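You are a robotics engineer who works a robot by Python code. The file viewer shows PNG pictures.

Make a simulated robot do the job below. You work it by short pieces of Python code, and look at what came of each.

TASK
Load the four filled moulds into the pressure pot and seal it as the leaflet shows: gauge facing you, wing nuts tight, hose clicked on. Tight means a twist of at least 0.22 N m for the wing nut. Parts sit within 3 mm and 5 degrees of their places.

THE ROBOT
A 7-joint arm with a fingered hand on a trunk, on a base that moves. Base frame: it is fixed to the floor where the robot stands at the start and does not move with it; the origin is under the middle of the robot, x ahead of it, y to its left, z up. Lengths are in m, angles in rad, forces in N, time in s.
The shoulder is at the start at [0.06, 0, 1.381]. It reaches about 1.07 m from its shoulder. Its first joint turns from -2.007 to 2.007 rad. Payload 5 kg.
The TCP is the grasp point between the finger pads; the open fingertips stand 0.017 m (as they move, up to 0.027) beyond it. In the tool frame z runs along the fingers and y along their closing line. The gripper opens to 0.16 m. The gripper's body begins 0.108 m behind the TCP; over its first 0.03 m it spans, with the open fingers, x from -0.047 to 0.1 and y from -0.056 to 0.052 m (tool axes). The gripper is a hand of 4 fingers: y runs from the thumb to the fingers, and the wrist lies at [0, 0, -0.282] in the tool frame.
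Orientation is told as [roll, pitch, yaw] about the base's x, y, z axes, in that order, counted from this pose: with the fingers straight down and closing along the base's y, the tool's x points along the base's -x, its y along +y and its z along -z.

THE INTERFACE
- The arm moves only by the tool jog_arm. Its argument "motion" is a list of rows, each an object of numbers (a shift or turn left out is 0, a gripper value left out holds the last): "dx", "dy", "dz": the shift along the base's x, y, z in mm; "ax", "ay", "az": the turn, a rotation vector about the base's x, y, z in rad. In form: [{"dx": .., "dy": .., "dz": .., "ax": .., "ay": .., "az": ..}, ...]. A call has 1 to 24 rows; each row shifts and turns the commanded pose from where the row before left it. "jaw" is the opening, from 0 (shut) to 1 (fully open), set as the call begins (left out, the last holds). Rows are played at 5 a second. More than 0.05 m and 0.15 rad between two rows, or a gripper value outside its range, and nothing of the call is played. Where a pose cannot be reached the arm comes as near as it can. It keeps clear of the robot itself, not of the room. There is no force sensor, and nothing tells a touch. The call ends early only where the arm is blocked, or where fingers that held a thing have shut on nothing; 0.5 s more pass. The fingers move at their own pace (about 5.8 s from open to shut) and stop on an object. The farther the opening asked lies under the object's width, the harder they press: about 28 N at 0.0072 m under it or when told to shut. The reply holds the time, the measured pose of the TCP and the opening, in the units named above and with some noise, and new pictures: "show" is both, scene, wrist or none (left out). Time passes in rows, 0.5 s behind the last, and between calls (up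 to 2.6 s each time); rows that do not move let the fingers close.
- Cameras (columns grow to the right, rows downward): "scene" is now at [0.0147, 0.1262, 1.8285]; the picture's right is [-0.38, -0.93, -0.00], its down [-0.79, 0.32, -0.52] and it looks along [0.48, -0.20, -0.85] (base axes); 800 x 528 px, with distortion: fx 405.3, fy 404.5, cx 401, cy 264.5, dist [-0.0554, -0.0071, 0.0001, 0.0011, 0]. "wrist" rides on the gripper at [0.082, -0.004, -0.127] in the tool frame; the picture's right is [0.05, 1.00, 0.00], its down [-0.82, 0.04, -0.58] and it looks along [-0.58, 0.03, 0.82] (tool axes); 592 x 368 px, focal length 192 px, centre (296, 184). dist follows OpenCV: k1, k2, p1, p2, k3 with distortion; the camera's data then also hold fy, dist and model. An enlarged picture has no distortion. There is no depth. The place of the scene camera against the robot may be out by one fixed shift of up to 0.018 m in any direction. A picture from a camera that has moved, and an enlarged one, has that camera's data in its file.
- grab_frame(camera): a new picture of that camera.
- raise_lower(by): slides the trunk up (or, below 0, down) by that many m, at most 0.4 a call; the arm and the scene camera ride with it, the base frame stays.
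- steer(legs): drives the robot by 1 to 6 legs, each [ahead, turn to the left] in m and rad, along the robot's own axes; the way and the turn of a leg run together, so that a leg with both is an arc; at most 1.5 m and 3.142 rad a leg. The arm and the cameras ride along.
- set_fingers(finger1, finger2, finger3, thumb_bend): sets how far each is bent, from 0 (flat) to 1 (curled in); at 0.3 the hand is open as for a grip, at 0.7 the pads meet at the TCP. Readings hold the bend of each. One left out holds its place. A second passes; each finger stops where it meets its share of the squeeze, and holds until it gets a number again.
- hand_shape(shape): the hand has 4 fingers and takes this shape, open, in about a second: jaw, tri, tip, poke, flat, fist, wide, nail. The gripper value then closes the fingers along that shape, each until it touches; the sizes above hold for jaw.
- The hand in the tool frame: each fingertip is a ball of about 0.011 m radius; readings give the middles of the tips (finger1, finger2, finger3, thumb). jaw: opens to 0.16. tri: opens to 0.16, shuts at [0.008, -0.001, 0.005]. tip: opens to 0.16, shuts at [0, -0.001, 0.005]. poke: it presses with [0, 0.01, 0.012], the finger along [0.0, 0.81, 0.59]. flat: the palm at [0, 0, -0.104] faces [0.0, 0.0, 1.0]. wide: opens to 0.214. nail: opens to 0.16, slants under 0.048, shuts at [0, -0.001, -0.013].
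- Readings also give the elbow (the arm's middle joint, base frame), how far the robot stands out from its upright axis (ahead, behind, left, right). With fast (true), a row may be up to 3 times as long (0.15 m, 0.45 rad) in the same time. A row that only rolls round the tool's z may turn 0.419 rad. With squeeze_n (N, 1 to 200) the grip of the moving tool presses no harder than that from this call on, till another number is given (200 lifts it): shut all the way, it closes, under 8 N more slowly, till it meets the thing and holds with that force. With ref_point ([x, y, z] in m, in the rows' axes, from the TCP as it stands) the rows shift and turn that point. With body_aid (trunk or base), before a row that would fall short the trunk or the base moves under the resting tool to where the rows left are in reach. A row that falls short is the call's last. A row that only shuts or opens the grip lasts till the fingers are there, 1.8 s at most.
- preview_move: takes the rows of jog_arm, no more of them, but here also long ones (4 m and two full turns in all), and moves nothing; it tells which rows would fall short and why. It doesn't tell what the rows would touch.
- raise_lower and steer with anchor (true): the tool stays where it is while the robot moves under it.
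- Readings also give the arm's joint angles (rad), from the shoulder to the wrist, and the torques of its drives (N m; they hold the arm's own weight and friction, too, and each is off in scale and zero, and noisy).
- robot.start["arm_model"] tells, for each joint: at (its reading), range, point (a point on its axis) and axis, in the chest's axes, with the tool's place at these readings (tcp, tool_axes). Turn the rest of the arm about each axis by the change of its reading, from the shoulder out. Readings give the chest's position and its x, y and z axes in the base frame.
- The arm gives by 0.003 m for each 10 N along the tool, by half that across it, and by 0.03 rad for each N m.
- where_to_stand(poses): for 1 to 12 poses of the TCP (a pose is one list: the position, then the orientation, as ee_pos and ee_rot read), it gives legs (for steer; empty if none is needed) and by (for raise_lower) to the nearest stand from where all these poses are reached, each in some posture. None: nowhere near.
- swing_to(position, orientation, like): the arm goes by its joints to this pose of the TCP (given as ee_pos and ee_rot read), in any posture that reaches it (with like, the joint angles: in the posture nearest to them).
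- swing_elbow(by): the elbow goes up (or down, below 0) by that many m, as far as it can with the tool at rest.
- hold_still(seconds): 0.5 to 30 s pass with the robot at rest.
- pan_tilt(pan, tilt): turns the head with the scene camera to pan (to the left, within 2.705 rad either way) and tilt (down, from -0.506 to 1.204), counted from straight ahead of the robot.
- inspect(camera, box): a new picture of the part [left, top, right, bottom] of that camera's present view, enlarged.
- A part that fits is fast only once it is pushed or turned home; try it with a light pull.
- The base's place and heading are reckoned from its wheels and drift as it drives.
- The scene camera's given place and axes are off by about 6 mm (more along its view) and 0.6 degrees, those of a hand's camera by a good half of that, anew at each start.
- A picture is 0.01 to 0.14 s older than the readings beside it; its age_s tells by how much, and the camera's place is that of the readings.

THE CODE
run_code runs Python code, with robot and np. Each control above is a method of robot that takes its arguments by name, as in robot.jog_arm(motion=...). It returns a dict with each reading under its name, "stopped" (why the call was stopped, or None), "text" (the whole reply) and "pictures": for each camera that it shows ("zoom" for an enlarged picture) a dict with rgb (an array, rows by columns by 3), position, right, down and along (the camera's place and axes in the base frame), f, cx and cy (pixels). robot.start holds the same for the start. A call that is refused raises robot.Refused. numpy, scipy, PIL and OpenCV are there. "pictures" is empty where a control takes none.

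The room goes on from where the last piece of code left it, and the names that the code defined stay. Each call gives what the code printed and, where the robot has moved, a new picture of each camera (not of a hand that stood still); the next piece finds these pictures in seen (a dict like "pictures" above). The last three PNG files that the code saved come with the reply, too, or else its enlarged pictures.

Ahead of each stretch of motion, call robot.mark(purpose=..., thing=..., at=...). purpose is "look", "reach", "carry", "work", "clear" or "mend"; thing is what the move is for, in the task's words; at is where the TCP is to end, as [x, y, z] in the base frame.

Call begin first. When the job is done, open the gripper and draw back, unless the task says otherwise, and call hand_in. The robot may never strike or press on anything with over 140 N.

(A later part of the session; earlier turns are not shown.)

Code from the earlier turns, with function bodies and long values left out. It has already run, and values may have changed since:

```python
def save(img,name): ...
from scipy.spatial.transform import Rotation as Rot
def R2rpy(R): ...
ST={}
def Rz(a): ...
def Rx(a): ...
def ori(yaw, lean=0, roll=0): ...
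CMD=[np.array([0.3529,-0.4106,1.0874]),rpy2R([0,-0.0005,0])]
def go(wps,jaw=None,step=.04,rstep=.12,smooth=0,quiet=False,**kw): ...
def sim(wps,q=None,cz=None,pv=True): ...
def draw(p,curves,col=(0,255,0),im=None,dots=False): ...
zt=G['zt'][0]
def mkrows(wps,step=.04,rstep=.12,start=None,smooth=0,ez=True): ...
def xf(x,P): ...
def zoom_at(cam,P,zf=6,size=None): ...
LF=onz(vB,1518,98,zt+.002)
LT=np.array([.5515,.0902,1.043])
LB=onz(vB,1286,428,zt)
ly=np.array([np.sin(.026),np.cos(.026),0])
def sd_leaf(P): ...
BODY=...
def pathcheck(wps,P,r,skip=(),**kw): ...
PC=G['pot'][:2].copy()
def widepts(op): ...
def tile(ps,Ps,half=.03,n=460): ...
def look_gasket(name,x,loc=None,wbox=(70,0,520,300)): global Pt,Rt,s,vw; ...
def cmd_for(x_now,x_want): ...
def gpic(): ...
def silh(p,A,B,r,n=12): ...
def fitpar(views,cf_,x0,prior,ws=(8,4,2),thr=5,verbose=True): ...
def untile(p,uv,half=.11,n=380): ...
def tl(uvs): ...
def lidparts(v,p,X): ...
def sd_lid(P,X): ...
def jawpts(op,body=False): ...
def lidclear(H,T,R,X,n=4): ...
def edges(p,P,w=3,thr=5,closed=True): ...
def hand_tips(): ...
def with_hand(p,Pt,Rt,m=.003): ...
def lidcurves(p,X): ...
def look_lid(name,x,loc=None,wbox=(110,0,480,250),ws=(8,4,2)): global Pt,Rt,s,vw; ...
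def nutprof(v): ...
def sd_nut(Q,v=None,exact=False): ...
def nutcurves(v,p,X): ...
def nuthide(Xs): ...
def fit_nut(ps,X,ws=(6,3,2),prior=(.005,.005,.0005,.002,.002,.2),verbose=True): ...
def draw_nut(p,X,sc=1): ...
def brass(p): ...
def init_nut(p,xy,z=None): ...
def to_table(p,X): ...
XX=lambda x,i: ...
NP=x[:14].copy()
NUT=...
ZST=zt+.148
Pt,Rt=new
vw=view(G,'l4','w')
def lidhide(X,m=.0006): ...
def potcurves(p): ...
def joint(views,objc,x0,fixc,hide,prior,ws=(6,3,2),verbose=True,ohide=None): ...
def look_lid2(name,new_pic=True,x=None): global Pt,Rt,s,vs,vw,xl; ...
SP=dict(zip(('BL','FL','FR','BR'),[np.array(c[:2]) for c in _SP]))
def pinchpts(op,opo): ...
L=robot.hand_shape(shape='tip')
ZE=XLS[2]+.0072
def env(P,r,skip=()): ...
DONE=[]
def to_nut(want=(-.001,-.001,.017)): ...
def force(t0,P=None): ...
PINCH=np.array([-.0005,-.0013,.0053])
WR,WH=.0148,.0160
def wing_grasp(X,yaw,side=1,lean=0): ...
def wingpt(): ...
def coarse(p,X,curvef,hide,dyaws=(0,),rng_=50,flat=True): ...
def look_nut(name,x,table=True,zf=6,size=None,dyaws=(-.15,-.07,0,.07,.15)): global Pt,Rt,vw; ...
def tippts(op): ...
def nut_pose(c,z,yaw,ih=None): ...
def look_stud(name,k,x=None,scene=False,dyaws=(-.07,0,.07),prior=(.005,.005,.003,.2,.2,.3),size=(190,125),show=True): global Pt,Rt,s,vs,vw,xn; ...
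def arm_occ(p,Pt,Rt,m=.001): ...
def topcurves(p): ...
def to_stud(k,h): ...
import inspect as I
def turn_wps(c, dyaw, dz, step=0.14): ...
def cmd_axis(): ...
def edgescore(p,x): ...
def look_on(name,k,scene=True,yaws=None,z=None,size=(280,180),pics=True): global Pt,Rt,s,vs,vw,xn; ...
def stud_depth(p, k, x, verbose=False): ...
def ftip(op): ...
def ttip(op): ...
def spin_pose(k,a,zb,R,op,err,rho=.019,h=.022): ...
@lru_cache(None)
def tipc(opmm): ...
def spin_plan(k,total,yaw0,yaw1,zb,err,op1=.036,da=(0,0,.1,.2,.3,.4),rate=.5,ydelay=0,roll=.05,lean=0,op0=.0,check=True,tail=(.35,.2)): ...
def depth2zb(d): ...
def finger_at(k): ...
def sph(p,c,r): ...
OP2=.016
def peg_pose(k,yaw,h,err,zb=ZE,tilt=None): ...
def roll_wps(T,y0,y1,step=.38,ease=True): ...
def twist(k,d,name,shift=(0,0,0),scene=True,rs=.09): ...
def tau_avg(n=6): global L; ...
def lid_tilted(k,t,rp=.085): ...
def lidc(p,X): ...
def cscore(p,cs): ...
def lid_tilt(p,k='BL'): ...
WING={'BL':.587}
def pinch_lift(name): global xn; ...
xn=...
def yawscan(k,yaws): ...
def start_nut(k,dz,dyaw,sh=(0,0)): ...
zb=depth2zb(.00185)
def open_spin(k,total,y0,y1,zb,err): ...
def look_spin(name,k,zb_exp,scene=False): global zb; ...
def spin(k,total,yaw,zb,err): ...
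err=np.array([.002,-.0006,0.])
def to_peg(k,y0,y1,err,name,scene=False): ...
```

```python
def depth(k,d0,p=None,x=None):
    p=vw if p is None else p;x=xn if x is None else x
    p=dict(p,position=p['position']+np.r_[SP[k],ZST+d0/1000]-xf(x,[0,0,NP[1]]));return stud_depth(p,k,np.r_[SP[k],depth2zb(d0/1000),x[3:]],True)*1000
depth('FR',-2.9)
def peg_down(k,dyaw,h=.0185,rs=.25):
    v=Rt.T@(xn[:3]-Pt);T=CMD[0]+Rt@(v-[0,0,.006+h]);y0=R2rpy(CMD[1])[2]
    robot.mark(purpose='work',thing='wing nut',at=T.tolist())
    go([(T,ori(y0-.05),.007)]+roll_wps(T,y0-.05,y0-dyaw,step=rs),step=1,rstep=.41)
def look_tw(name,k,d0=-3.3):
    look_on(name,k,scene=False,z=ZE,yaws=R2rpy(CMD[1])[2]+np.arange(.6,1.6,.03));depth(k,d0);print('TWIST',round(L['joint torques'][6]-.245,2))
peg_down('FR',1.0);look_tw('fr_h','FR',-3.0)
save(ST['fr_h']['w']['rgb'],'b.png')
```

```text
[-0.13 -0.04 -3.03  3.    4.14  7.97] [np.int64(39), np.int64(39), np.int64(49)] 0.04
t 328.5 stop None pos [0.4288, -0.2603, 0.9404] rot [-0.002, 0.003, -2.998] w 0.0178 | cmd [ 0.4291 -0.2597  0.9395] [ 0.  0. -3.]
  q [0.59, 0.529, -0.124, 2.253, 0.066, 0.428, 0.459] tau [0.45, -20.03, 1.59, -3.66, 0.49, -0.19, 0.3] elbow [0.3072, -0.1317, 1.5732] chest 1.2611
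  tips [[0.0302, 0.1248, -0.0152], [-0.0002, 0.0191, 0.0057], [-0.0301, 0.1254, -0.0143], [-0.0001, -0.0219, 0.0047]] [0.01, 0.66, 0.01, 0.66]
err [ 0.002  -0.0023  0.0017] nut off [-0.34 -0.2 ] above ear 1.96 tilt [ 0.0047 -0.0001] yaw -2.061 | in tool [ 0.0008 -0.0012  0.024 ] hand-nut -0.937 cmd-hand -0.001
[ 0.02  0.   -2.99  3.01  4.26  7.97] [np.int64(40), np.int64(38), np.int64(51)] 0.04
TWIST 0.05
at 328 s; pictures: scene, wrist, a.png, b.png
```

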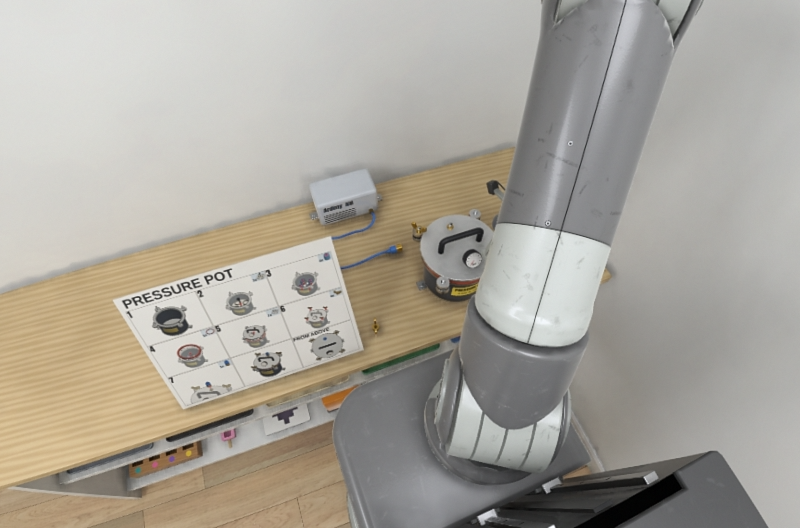

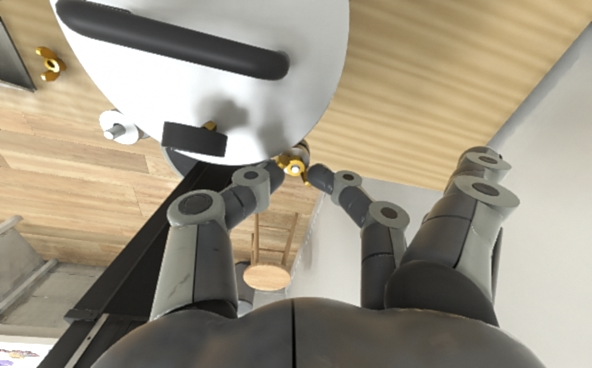

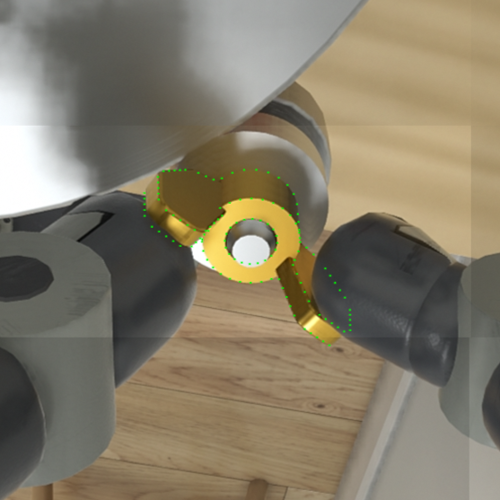

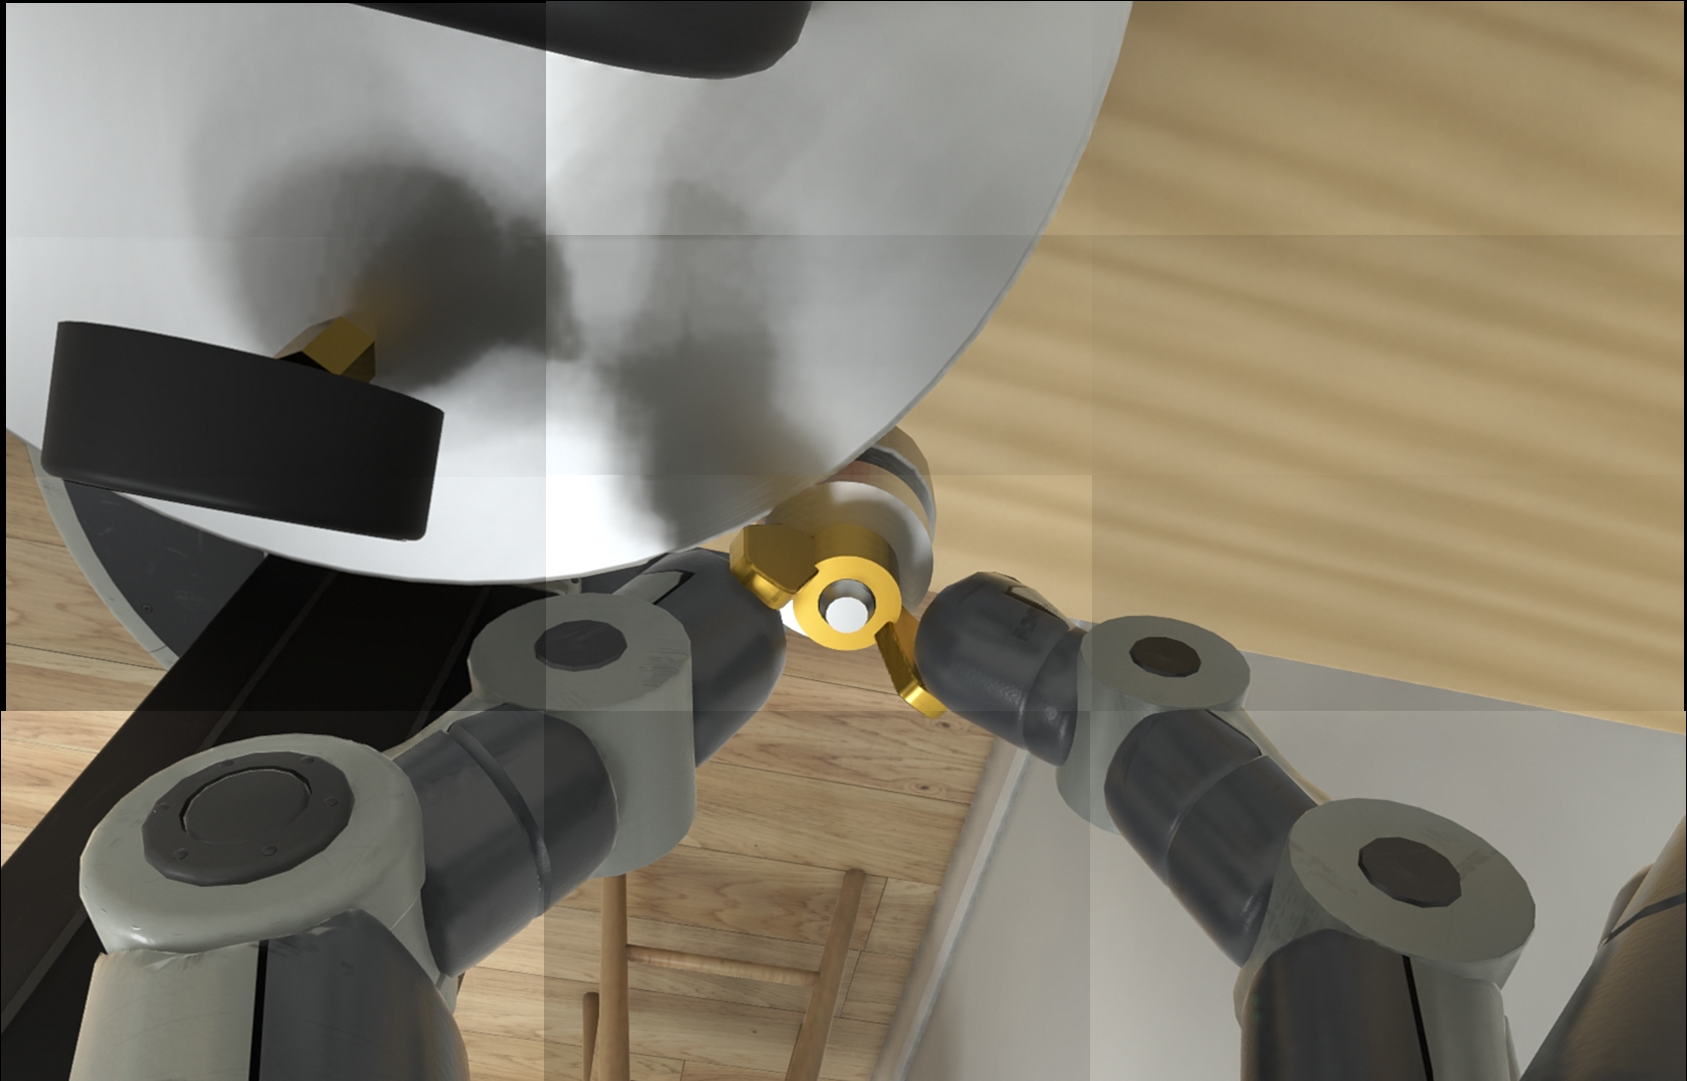

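```python
def twist_to(k,y0,y1,tilt=(0,0),recentre=True,h=None,rs=.14,extra=(0,0,0)):
    piv0=CMD[0]+CMD[1]@[0,0,.006];piv1=piv0+extra
    if recentre:
        d=xn[:3]-Pt-Rt@[0,-.0003,.006];piv1[:2]+=np.clip(d[:2],-.0012,.0012)*.7
    n=int(np.ceil(abs(y1-y0)/rs));T0=Rot.from_matrix(CMD[1]@ori(y0).T).as_rotvec();T1=np.r_[tilt,0];W=[]
    for i,f in enumerate(list(np.arange(1,n)/n)+[1-.35/n,1]):
        g=min(1,(i+1)/3);R=Rot.from_rotvec(T0+(T1-T0)*g).as_matrix()@ori(y0+(y1-y0)*f);W.append((piv0+(piv1-piv0)*g-R@[0,0,.006],R))
    robot.mark(purpose='work',thing='wing nut',at=W[-1][0].tolist());go(W,step=1,rstep=.149)
Ph,rh=tipc(16)
for tl in(0,.05):
    print([env(Ph@R.T+T,rh,('studFR','earFR','pot'))[0] for T,R in [peg_pose('FR',y,.0185,np.zeros(3),tilt=Rx(tl)) for y in np.arange(-3,-6,-.2)]])
twist_to('FR',-3.0,-4.4,tilt=(.05,0),extra=(0,0,-.0005));look_tw('fr_i','FR',-3.3)
```

```text
[(12, 'gauge'), (8, 'gauge'), (5, 'gauge'), (7, 'gauge'), (13, 'gauge'), (19, 'gauge'), (16, 'handle'), (14, 'handle'), (17, 'handle'), (24, 'handle'), (31, 'handle'), (39, 'handle'), (37, 'gauge'), (31, 'gauge'), (14, 'gauge')]
[(14, 'gauge'), (10, 'gauge'), (8, 'gauge'), (10, 'gauge'), (15, 'gauge'), (21, 'gauge'), (17, 'handle'), (16, 'handle'), (19, 'handle'), (25, 'handle'), (32, 'handle'), (40, 'handle'), (38, 'gauge'), (31, 'gauge'), (15, 'gauge')]
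t 331.4 stop None pos [0.4298, -0.2597, 0.9396] rot [-0.018, -0.044, 1.89] w 0.0166 | cmd [ 0.4295 -0.2592  0.939 ] [-0.0154 -0.0476  1.8836]
  q [0.325, 0.586, -0.445, 2.232, 0.499, 0.559, 1.384] tau [1.6, -19.74, -4.17, -3.78, 0.42, -0.72, 0.41] elbow [0.3455, -0.0925, 1.5648] chest 1.2611
  tips [[0.0302, 0.1248, -0.0152], [-0.0001, 0.0197, 0.0057], [-0.0301, 0.1254, -0.0143], [0.0004, -0.0205, 0.0036]] [0.01, 0.65, 0.01, 0.66]
err [ 0.0011 -0.0006  0.0063] nut off [-0.04 -0.58] above ear 6.77 tilt [-0.0509 -0.0101] yaw 2.883 | in tool [ 0.0016 -0.0007  0.0234] hand-nut -0.988 cmd-hand -0.011
[-0.01  0.05 -3.48  2.94  4.26  7.79] [np.int64(40), np.int64(28), np.int64(37)] 0.04
TWIST 0.16
at 331 s; pictures: scene, wrist, a.png
```

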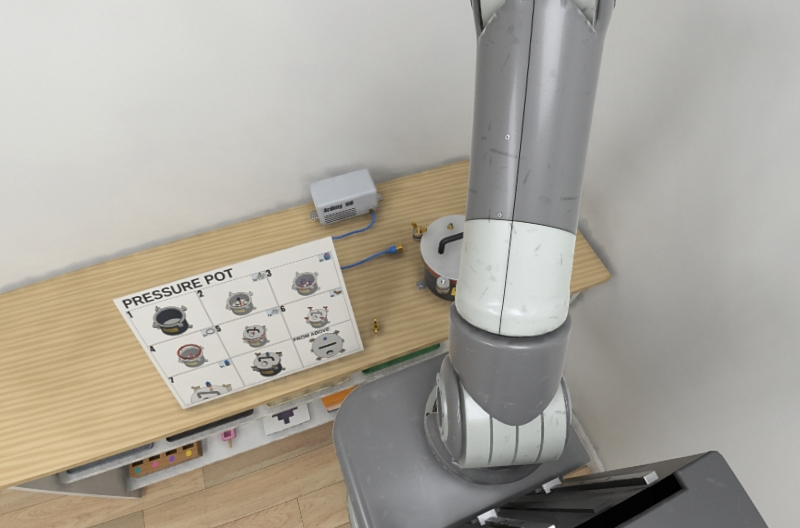

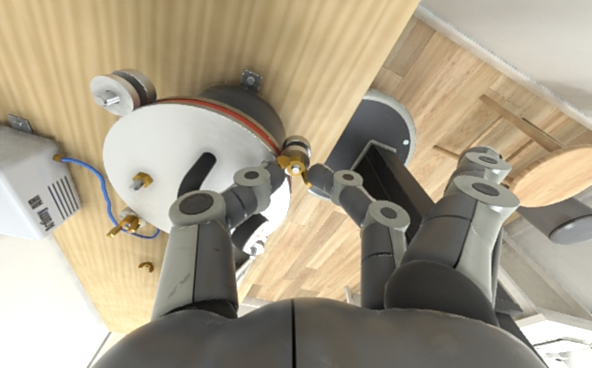

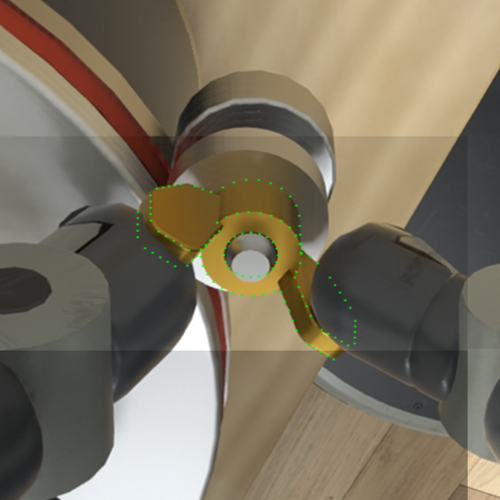

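```python
twist_to('FR',-4.4,-5.75,tilt=(0,0),extra=(0,0,-.0005));look_tw('fr_j','FR',-3.5)
z=zoom_at('scene',[*PC,ZE]);save(draw(z,topcurves(z),(255,0,0),dots=True),'b.png')
```

```text
t 334.1 stop None pos [0.4265, -0.2673, 0.9394] rot [-0.006, 0.005, 0.537] w 0.0186 | cmd [ 0.4301 -0.2598  0.9385] [0.     0.     0.5332]
  q [-0.009, 0.712, -0.805, 2.257, 0.827, 0.674, 2.429] tau [-6.65, -20.69, 4.97, -3.35, 2.47, 3.53, 0.39] elbow [0.3936, -0.0261, 1.537] chest 1.2614
  tips [[0.03, 0.1131, -0.0051], [0.0005, 0.0137, 0.004], [-0.031, 0.1122, -0.0062], [-0.0001, -0.0244, 0.0037]] [0.12, 0.69, 0.12, 0.64]
err [-0.0045 -0.0076  0.0008] nut off [0.07 0.08] above ear -0.55 tilt [-0.0032  0.0068] yaw 1.974 | in tool [-0.0093  0.0031  0.0245] hand-nut -1.440 cmd-hand -0.001
[-0.04  0.02 -3.46  2.97  4.31  7.96] [np.int64(25), np.int64(16), np.int64(28)] 0.04
TWIST 0.15
at 334 s; pictures: scene, wrist, a.png, b.png
```

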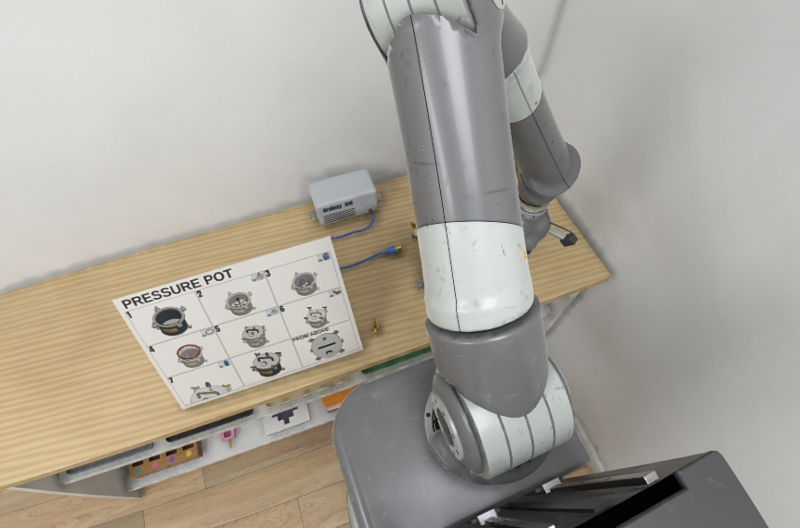

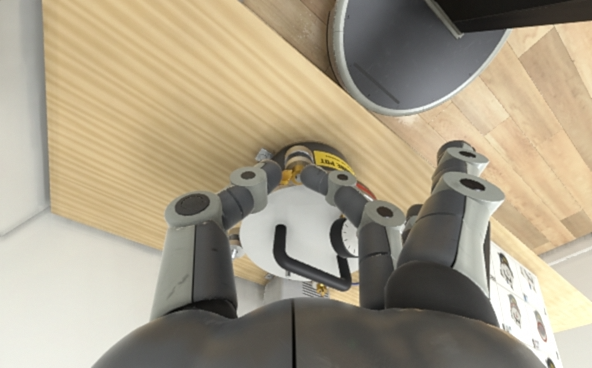

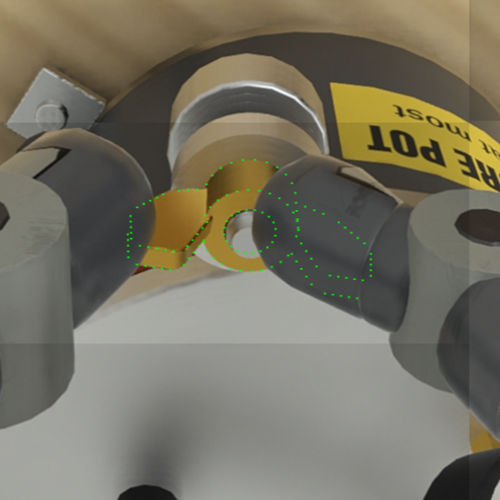

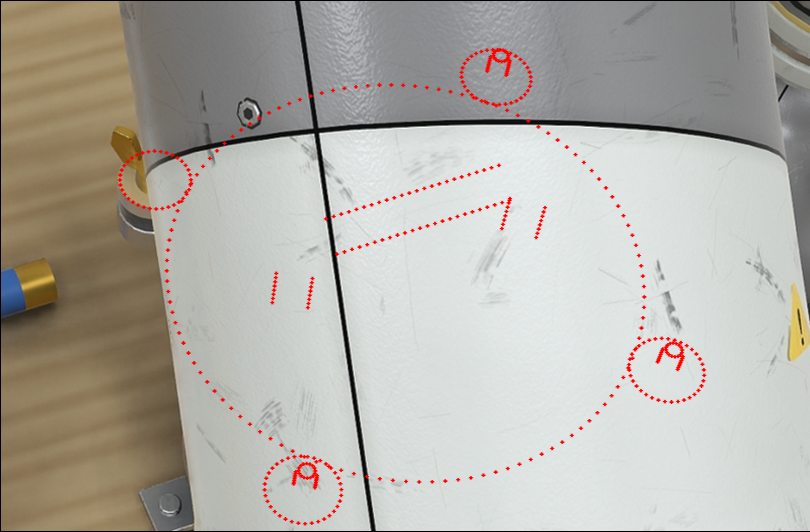

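```python
P0=CMD[0]+[-.0062,-.0078,0]
robot.mark(purpose='clear',thing='wing nut',at=(P0+[0,0,.03]).tolist())
go([(P0,ori(.6),.004),(P0+[0,0,.03],ori(.65),.008)],jaw=.024/.16,rstep=.14)
look_on('fr_k','FR',scene=False,z=ZE);depth('FR',-3.45);save(draw(vw,topcurves(vw),(255,0,0),dots=True),'b.png')
```

```text
t 336.0 stop None pos [0.4233, -0.2689, 0.9688] rot [0.004, 0.0, 0.651] w 0.0241 | cmd [ 0.4239 -0.2676  0.9685] [0.   0.   0.65]
  q [-0.033, 0.644, -0.859, 2.253, 0.693, 0.733, 2.379] tau [-0.93, -17.36, -5.66, -3.22, 0.43, -0.15, 0.32] elbow [0.3732, -0.0214, 1.5539] chest 1.2618
  tips [[0.03, 0.1216, -0.0116], [0.0006, 0.0223, 0.0045], [-0.0295, 0.1208, -0.0109], [0.0001, -0.0249, 0.0044]] [0.04, 0.64, 0.04, 0.64]
err [ 0.0015 -0.0011 -0.0007] nut off [0.21 0.22] above ear -0.47 tilt [0.0009 0.0027] yaw 1.970 | in tool [-0.0105  0.0024  0.0531] hand-nut -1.318 cmd-hand -0.002
[-0.13 -0.12 -3.13  2.98  4.06  7.92] [np.int64(40), np.int64(37), np.int64(49)] 0.04
at 336 s; pictures: scene, wrist, a.png, b.png
```

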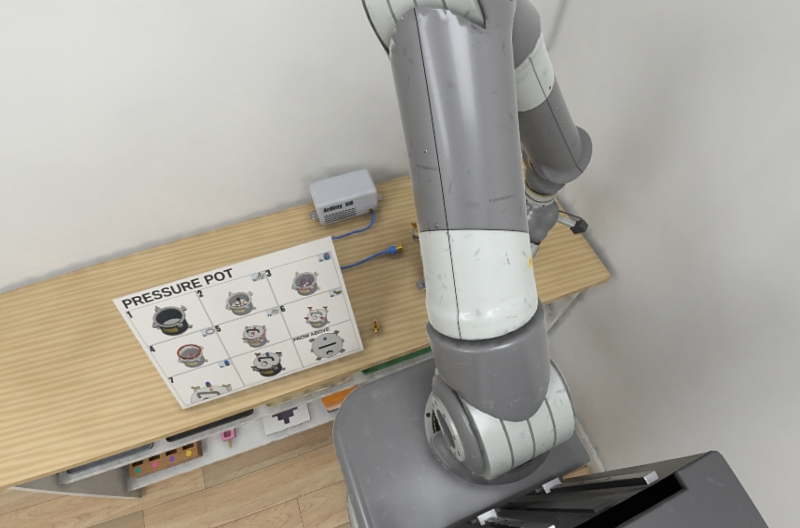

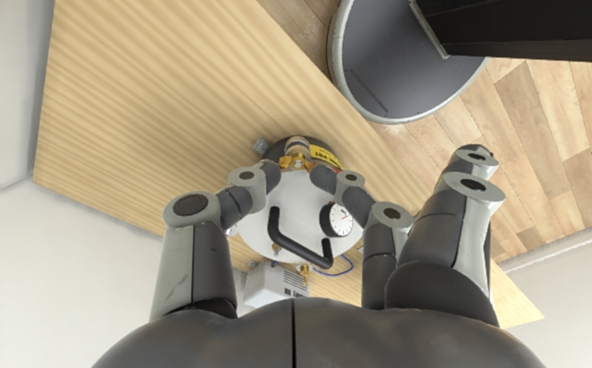

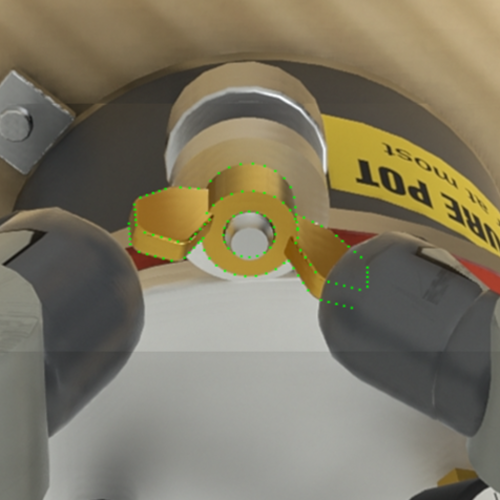

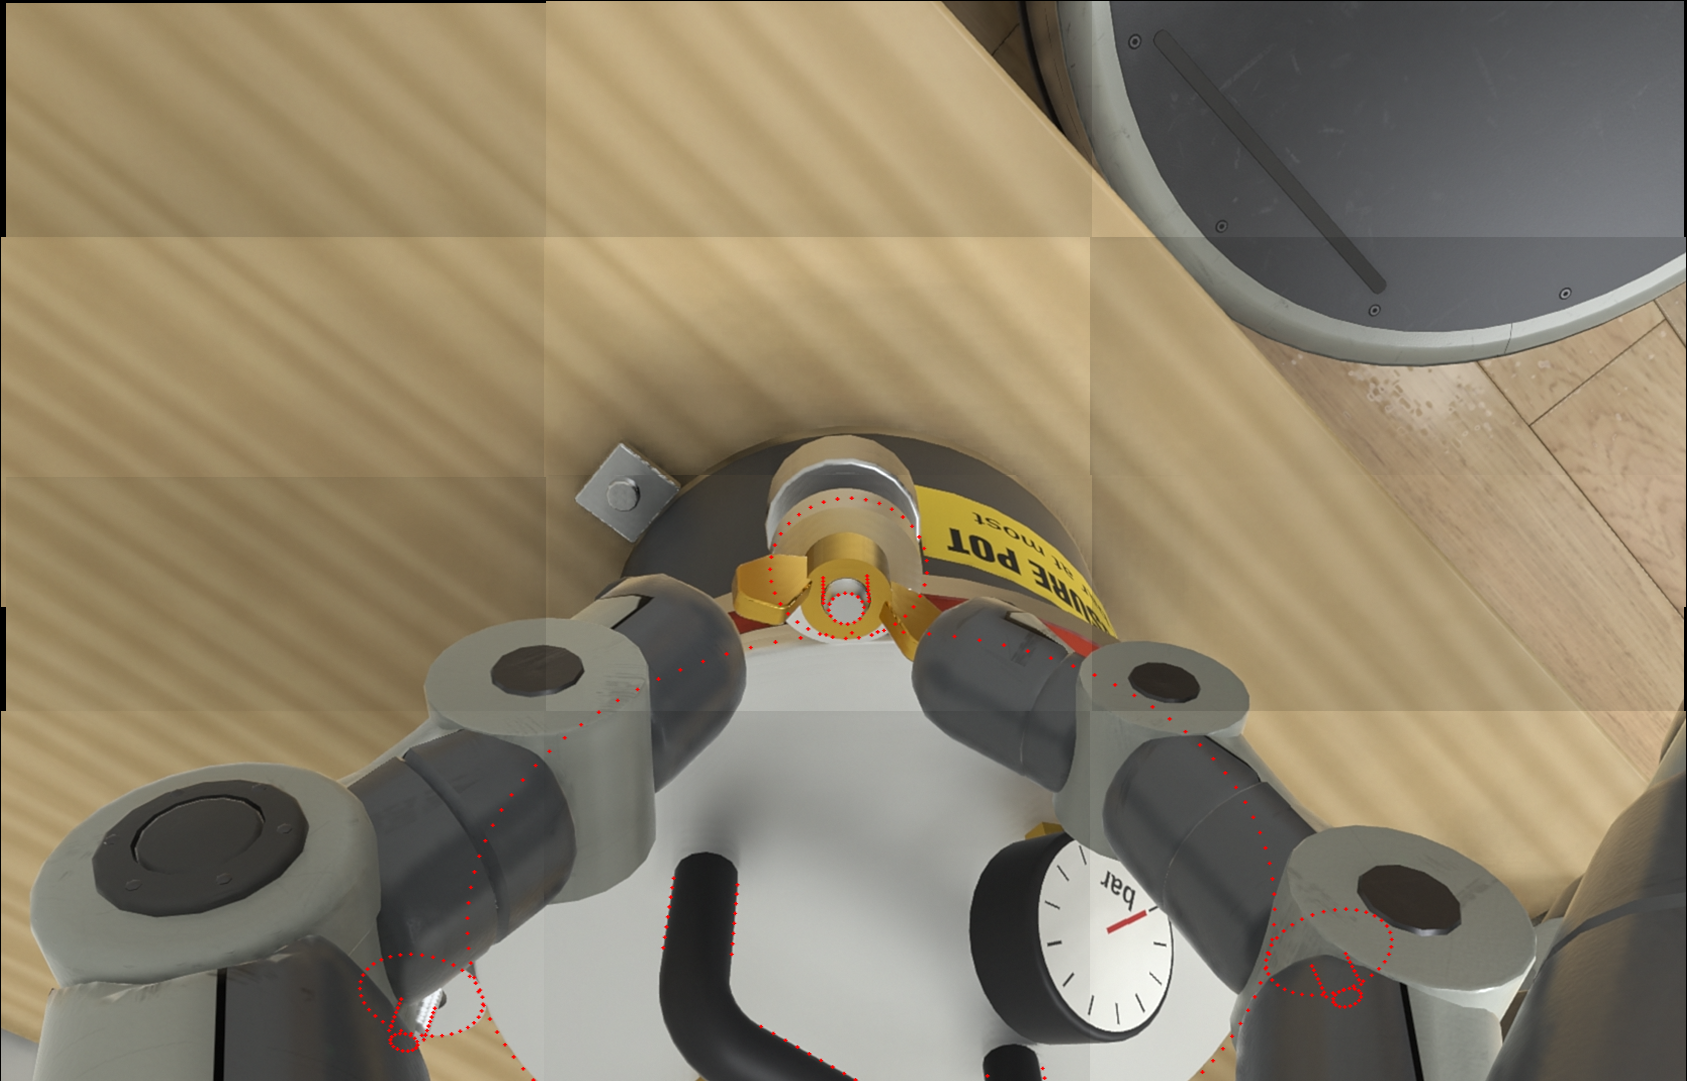

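```python
DONE.append('FR');WING['FR']=1.97;THETA={'BL':.58,'FR':2.25};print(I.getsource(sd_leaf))
X3=NUT['n3']
def wg(X,yaw,lean=0,roll=.1,side=1):
    R=ori(yaw,lean,roll);return np.array(X[:3])+Rz(yaw)@[WR*side,0,0]+[0,0,WH]-R@PINCH,R
for op in(16,30):
  Ph,rh=tipc(op)
  for yaw in(-3.43,-3.7,-3.9,-4.1,-.29,-.6,-.9,0,.3):
    for roll in((0,-.05) if yaw<-2 else (.1,.25,.4)):
        out=[]
        for lean in(-.5,-.3,-.15,0,.15,.3,.5):
            T,R=wg(X3,yaw,lean,roll);e=dict((k,c) for c,k in env(Ph@R.T+T,rh,('n3',)));out.append('%5.2f: L%3d t%2d o%3d'%(lean,e.pop('leaf'),e.pop('table'),min(e.values())))
        print(op,yaw,roll,' |'.join(out))
```

```text
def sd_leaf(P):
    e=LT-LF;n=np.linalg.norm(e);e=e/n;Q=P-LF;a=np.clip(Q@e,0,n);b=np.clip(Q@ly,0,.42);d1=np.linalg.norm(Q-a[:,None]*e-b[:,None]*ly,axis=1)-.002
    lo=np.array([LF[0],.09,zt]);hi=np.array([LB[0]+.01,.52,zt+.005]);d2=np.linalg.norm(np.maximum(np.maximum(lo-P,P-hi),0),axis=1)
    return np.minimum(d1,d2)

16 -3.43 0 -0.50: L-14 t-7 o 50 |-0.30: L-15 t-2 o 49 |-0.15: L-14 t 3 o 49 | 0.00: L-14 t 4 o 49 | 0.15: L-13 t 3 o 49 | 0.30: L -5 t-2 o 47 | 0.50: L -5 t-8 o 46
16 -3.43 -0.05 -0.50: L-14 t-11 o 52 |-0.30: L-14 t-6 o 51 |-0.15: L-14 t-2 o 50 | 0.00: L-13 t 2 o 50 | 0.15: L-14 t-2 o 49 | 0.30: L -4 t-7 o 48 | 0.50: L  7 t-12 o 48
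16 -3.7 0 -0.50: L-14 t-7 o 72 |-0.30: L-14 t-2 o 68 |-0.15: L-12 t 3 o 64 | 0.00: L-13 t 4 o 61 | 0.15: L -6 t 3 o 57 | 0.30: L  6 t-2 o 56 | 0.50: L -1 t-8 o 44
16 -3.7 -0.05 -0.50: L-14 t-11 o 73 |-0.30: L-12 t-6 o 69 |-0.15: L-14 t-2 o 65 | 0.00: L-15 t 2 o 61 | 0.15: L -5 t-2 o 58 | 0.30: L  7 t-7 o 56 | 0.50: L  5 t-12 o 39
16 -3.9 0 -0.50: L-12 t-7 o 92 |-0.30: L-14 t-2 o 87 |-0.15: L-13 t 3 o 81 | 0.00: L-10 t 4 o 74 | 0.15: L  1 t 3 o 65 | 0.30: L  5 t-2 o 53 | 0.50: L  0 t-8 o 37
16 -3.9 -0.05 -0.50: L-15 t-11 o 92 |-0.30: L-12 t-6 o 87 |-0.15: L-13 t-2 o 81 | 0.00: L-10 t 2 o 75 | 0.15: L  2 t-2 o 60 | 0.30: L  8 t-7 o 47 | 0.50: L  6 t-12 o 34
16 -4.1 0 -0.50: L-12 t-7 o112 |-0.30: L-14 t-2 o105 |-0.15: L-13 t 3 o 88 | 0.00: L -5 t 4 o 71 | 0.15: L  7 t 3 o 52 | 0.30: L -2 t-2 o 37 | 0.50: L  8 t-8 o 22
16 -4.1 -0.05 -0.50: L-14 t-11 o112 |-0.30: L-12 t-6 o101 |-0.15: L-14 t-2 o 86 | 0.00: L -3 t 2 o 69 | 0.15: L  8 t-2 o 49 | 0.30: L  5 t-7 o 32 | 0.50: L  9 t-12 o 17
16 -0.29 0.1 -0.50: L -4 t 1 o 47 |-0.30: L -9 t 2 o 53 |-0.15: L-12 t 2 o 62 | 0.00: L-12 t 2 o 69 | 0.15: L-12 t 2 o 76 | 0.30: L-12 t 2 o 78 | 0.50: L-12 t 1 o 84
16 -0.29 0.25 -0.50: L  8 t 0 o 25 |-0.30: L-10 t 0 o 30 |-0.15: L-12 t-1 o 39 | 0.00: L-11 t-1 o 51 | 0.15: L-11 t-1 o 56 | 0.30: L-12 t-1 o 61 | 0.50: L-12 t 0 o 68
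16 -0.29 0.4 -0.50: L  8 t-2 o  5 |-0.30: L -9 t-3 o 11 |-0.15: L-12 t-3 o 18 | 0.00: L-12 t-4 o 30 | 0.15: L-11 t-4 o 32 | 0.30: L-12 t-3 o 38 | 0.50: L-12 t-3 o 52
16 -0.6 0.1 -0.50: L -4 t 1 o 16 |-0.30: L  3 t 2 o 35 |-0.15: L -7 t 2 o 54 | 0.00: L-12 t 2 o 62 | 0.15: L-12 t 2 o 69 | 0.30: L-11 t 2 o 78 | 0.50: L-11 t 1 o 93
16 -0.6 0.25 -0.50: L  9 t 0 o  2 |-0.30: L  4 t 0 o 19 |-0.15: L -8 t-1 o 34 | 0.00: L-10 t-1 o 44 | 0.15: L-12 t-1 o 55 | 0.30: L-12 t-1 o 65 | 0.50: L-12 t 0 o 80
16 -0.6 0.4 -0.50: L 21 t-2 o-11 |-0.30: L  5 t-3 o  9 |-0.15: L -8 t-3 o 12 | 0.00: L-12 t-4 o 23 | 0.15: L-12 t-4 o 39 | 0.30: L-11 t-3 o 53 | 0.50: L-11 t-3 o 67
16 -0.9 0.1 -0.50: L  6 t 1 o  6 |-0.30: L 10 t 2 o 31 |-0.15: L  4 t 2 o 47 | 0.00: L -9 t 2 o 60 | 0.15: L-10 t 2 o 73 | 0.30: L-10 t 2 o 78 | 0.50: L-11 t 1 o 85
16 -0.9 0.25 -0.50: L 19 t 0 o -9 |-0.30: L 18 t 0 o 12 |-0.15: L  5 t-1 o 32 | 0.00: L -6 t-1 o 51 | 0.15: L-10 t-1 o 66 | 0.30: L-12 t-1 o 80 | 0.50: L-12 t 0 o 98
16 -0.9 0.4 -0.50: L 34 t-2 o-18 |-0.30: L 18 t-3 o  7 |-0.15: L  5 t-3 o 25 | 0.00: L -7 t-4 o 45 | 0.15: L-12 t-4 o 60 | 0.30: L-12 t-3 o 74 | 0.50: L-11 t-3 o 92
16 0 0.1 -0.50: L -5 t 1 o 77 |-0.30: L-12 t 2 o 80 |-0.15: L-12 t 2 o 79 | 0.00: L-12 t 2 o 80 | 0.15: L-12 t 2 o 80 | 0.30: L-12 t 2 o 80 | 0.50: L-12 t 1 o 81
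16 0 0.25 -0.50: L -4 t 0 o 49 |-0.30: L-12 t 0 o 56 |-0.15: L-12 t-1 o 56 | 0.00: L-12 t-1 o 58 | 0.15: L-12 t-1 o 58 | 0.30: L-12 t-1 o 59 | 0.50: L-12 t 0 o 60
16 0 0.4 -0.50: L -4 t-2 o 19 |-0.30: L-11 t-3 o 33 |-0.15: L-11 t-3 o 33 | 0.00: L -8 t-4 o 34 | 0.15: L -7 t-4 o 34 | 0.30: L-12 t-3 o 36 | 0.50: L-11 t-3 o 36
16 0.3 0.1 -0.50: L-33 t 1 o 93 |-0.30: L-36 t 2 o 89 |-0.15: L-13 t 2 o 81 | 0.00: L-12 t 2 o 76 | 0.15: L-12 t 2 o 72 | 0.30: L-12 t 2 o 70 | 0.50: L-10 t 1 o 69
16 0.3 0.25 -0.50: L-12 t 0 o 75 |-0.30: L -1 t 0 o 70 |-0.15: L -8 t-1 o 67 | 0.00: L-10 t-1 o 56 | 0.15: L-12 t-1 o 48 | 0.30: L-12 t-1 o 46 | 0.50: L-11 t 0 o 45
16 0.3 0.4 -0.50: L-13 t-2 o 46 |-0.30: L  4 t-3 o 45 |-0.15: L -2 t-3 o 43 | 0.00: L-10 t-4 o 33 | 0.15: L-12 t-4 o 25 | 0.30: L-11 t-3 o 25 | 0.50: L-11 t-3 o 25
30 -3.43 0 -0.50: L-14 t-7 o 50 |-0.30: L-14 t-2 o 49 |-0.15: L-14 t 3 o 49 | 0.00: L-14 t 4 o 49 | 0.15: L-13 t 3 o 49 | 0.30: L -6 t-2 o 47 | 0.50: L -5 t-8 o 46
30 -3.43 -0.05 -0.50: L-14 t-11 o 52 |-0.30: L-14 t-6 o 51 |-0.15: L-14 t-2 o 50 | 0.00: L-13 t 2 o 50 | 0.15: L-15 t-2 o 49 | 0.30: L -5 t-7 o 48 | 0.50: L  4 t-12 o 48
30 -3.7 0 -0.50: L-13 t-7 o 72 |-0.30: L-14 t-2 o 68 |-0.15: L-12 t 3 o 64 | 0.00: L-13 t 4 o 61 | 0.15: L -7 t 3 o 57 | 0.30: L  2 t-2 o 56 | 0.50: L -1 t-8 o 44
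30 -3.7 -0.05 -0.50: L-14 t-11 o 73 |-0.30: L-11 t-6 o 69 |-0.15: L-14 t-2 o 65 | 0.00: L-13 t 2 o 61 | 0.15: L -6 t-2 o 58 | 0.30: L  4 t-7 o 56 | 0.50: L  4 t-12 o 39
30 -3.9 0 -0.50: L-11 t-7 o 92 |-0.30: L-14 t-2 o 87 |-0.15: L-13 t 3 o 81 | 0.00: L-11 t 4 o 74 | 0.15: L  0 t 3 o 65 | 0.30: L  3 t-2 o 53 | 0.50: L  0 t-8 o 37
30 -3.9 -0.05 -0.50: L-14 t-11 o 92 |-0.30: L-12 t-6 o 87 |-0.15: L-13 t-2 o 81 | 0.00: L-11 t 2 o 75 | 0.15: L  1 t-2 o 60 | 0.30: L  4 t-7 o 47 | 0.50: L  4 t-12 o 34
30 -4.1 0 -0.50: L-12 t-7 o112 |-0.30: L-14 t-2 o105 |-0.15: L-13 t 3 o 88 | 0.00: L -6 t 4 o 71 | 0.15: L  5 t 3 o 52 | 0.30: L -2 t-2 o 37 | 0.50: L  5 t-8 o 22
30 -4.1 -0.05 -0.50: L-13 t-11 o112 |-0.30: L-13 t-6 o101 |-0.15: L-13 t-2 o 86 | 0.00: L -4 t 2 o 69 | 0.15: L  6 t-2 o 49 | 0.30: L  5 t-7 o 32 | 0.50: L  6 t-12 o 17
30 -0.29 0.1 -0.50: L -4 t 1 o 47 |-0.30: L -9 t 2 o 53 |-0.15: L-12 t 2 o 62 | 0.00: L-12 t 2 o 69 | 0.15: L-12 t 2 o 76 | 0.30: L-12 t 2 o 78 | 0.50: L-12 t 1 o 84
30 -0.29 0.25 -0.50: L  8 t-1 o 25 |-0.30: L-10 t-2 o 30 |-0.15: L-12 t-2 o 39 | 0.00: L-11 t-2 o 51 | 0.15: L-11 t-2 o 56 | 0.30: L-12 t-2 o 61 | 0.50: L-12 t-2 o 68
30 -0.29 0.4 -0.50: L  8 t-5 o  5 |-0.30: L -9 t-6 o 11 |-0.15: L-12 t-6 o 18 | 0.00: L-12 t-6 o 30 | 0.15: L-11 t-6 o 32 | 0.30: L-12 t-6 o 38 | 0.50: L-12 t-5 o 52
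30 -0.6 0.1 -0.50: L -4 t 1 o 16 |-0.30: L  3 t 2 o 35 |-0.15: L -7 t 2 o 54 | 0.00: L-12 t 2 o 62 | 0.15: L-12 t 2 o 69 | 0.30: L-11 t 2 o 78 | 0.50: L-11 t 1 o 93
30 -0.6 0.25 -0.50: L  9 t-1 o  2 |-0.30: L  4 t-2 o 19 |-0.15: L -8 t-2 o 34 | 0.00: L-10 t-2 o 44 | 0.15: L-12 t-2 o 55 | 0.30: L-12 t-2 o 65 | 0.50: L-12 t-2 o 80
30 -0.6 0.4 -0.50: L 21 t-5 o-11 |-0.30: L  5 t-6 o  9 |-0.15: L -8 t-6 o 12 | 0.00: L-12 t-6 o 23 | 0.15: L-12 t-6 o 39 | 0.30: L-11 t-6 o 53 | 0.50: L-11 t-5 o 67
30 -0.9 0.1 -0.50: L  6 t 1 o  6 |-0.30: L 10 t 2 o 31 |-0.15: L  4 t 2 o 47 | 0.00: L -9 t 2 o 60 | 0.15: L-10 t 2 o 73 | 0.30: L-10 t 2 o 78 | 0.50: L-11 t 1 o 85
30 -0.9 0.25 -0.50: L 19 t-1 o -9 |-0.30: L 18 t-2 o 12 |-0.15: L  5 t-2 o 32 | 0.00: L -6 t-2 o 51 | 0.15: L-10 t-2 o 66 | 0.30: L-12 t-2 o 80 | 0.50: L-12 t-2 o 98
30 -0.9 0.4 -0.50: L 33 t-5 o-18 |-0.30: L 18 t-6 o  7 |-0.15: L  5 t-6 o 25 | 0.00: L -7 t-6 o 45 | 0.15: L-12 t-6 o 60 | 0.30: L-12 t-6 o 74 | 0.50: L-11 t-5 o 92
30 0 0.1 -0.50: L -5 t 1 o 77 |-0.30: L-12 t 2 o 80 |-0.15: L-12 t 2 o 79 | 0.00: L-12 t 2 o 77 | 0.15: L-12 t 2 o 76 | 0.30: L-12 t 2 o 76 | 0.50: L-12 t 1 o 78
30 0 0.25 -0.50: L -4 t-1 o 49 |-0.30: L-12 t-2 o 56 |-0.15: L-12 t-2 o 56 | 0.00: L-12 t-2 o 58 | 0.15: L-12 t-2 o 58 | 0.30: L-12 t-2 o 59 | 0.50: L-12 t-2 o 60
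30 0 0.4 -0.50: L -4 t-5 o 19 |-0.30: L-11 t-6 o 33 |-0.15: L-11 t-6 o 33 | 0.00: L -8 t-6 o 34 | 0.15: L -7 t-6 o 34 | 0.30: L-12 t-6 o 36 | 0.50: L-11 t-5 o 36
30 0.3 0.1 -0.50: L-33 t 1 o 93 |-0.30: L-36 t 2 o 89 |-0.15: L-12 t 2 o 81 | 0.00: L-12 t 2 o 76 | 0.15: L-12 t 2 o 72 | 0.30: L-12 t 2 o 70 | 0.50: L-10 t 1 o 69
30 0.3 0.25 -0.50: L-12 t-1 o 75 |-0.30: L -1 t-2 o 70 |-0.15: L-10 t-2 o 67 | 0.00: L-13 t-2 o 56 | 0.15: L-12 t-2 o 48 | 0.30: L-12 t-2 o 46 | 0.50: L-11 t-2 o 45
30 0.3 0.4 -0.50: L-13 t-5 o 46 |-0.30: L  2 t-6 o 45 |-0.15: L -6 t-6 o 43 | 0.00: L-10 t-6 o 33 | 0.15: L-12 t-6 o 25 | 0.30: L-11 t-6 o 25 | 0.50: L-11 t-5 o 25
at 336 s; pictures: none, as the robot has not moved
```

```python
print(LF,LT,ly,LB);print(BODY.round(3))
for op in(30,):
  Ph,rh=tipc(op)
  for yaw in np.arange(-.9,-1.9,-.1):
    for roll in(.1,):
        out=[]
        for lean in(-.35,-.25,-.15,-.08,0):
            T,R=wg(X3,yaw,lean,roll);e=dict((k,c) for c,k in env(Ph@R.T+T,rh,('n3',)));out.append('%5.2f: L%3d t%2d o%3d'%(lean,e.pop('leaf'),e.pop('table'),min(e.values())))
        print(op,round(yaw,2),roll,' |'.join(out))
z=zoom_at('scene',X3[:3]+[0,.03,0]);e=np.linspace(LF,LT,40);save(draw(draw_nut(z,X3),[e],(255,0,0),dots=True),'a.png')
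```

```text
[0.4004 0.0991 0.7823] [0.5515 0.0902 1.043 ] [0.026  0.9997 0.    ] [0.5927 0.0902 0.7803]
[[-0.04  -0.047 -0.114  0.01 ]
 [-0.04  -0.047 -0.155  0.01 ]
 [-0.04   0.    -0.114  0.01 ]
 [-0.04   0.    -0.155  0.01 ]
 [-0.04   0.047 -0.114  0.01 ]
 [-0.04   0.047 -0.155  0.01 ]
 [ 0.    -0.047 -0.114  0.01 ]
 [ 0.    -0.047 -0.155  0.01 ]
 [ 0.     0.    -0.114  0.01 ]
 [ 0.     0.    -0.155  0.01 ]
 [ 0.     0.047 -0.114  0.01 ]
 [ 0.     0.047 -0.155  0.01 ]
 [ 0.04  -0.047 -0.114  0.01 ]
 [ 0.04  -0.047 -0.155  0.01 ]
 [ 0.04   0.    -0.114  0.01 ]
 [ 0.04   0.    -0.155  0.01 ]
 [ 0.04   0.047 -0.114  0.01 ]
 [ 0.04   0.047 -0.155  0.01 ]
 [ 0.     0.    -0.19   0.045]
 [ 0.     0.    -0.235  0.055]
 [ 0.     0.    -0.282  0.08 ]
 [-0.05   0.    -0.17   0.022]
 [ 0.085 -0.004 -0.125  0.018]
 [ 0.06  -0.004 -0.125  0.015]
 [ 0.09  -0.004 -0.14   0.018]]
30 -0.9 0.1 -0.35: L  9 t 2 o 26 |-0.25: L 11 t 2 o 36 |-0.15: L  4 t 2 o 47 |-0.08: L -2 t 2 o 53 | 0.00: L -9 t 2 o 60
30 -1.0 0.1 -0.35: L 18 t 2 o 21 |-0.25: L 17 t 2 o 34 |-0.15: L  8 t 2 o 47 |-0.08: L  2 t 2 o 54 | 0.00: L -5 t 2 o 62
30 -1.1 0.1 -0.35: L 22 t 2 o 20 |-0.25: L 19 t 2 o 34 |-0.15: L 10 t 2 o 50 |-0.08: L  5 t 2 o 57 | 0.00: L -1 t 2 o 61
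30 -1.2 0.1 -0.35: L 22 t 2 o 22 |-0.25: L 19 t 2 o 38 |-0.15: L 13 t 2 o 54 |-0.08: L  6 t 2 o 57 | 0.00: L  1 t 2 o 60
30 -1.3 0.1 -0.35: L 22 t 2 o 21 |-0.25: L 19 t 2 o 37 |-0.15: L 16 t 2 o 53 |-0.08: L  8 t 2 o 57 | 0.00: L  0 t 2 o 59
30 -1.4 0.1 -0.35: L 25 t 2 o 17 |-0.25: L 21 t 2 o 34 |-0.15: L 18 t 2 o 51 |-0.08: L 11 t 2 o 58 | 0.00: L  2 t 2 o 60
30 -1.5 0.1 -0.35: L 29 t 2 o 16 |-0.25: L 26 t 2 o 34 |-0.15: L 23 t 2 o 52 |-0.08: L 14 t 2 o 61 | 0.00: L  4 t 2 o 62
30 -1.6 0.1 -0.35: L 35 t 2 o 19 |-0.25: L 32 t 2 o 36 |-0.15: L 26 t 2 o 53 |-0.08: L 17 t 2 o 64 | 0.00: L  7 t 2 o 65
30 -1.7 0.1 -0.35: L 34 t 2 o 24 |-0.25: L 29 t 2 o 40 |-0.15: L 24 t 2 o 57 |-0.08: L 20 t 2 o 66 | 0.00: L 11 t 2 o 65
30 -1.8 0.1 -0.35: L 30 t 2 o 32 |-0.25: L 24 t 2 o 46 |-0.15: L 18 t 2 o 61 |-0.08: L 14 t 2 o 66 | 0.00: L  8 t 2 o 65
at 336 s; pictures: a.png
```

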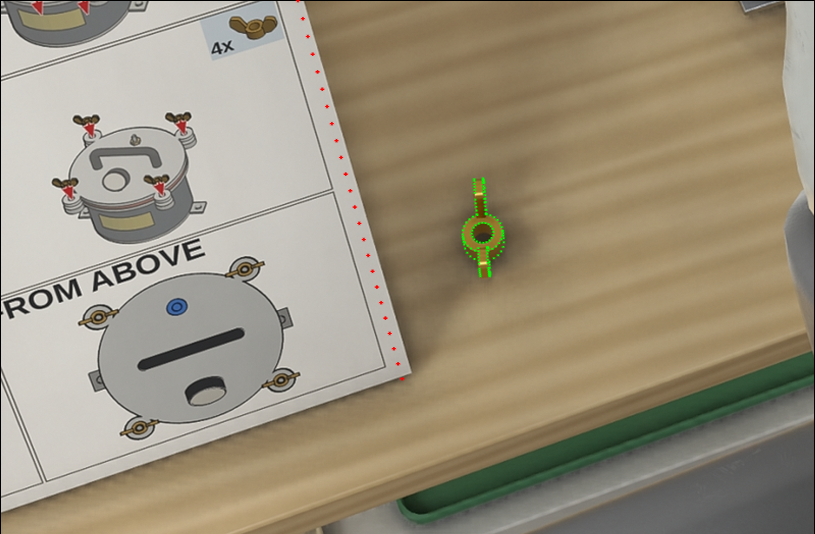

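```python
def sweep_pose(X,a,yaw,lean,op=.03,rho=.0195,h=.0165,roll=.08):
    R=ori(yaw,lean,roll);return np.r_[X[:2]+rho*np.array([np.cos(a),np.sin(a)]),zt+h]-R@ftip(op),R
Ph,rh=tipc(30)
for yaw in(-1.3,-1.4,-1.5,-1.6,-1.7):
    out=[]
    for lean in(-.45,-.4,-.35,-.3,-.25):
        T,R=sweep_pose(X3,.62,yaw,lean);e=dict((k,c) for c,k in env(Ph@R.T+T,rh,('n3',)));out.append('%5.2f: L%3d t%2d o%3d'%(lean,e.pop('leaf'),e.pop('table'),min(e.values())))
    print(yaw,' |'.join(out))
```

```text
-1.3 -0.45: L 20 t 0 o 17 |-0.40: L 20 t 1 o 25 |-0.35: L 19 t 1 o 33 |-0.30: L 15 t 1 o 41 |-0.25: L 10 t 1 o 50
-1.4 -0.45: L 20 t 0 o 16 |-0.40: L 20 t 1 o 24 |-0.35: L 19 t 1 o 33 |-0.30: L 17 t 1 o 42 |-0.25: L 11 t 1 o 51
-1.5 -0.45: L 20 t 0 o 18 |-0.40: L 20 t 1 o 27 |-0.35: L 19 t 1 o 36 |-0.30: L 18 t 1 o 45 |-0.25: L 12 t 1 o 54
-1.6 -0.45: L 14 t 0 o 25 |-0.40: L 15 t 1 o 33 |-0.35: L 15 t 1 o 41 |-0.30: L 15 t 1 o 50 |-0.25: L 14 t 1 o 59
-1.7 -0.45: L  9 t 0 o 33 |-0.40: L 10 t 1 o 41 |-0.35: L 10 t 1 o 48 |-0.30: L 10 t 1 o 56 |-0.25: L 10 t 1 o 65
at 336 s; pictures: none, as the robot has not moved
```

```python
Ts,Rs_=sweep_pose(X3,.62,-1.45,-.33,roll=.05);Th=Ts-Rs_[:,2]*.035
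W=[(CMD[0]+[-.005,0,.03],ori(.8),.015),([.42,-.2,1.03],ori(-4.2),.04),([.42,-.08,1.02],ori(-2.4,-.15,.03),.04),(Ts-Rs_[:,2]*.16+[-.01,0,0],ori(-1.5,-.3,.05),.03),(Th,Rs_,.025)]
pathcheck(W,Ph,rh,rstep=.3,smooth=1);sim(W);rows,Ps,Rr=mkrows(W,rstep=.3,smooth=1)
print([env(Ph@R_.T+T_,rh)[0] for T_,R_ in zip(Ps,Rr)])
```

```text
28 [(15, 'studFR', 0), (17, 'n3', 27), (26, 'leaf', 26), (29, 'handle', 16), (35, 'table', 27), (38, 'earFR', 0)]
[ 0.4189 -0.2676  0.9985] q [-0.07  0.56 -0.9   2.27  0.57  0.75  2.31] err 0.0000 elbow [ 0.349 -0.015  1.576]
[ 0.42 -0.2   1.03] q [-0.06  0.29 -0.7   2.38  0.18  0.66  1.55] err 0.0000 elbow [ 0.262 -0.016  1.624]
[ 0.42 -0.08  1.02] q [ 0.17  0.12 -0.21  2.57  0.32  0.41 -0.04] err 0.0416 elbow [ 0.203 -0.022  1.641]
[0.421  0.0046 0.9524] q [ 0.46  0.42  0.2   2.54  0.65  0.37 -1.15] err 0.0000 elbow [ 0.297 -0.079  1.599]
[0.4323 0.0455 0.8343] q [ 0.63  0.91  0.45  2.41  0.88 -0.05 -1.28] err 0.0000 elbow [ 0.394 -0.179  1.471]
would fall short: row 3, 4 (row 3: joint 4 at its end (1 is at the shoulder); short by 0.033 m and 0.489 rad; another posture of the arm reaches the last pose; with body_aid the robot looks for a place from which the rows are in reach)
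fingertips at the last pose, as now bent (base frame): [[0.55, 0.081, 0.862], [0.454, 0.049, 0.83], [0.556, 0.025, 0.841], [0.407, 0.043, 0.83]]
[(15, 'studFR'), (26, 'studFR'), (35, 'studFR'), (44, 'studFR'), (51, 'studFR'), (53, 'gauge'), (46, 'gauge'), (44, 'gauge'), (46, 'gauge'), (51, 'gauge'), (59, 'gauge'), (56, 'gauge'), (55, 'gauge'), (50, 'gauge'), (41, 'gauge'), (38, 'gauge'), (29, 'handle'), (30, 'handle'), (48, 'pot'), (45, 'leaf'), (37, 'leaf'), (35, 'leaf'), (33, 'leaf'), (30, 'leaf'), (28, 'leaf'), (27, 'leaf'), (20, 'n3'), (17, 'n3')]
at 336 s; pictures: scene, wrist
```

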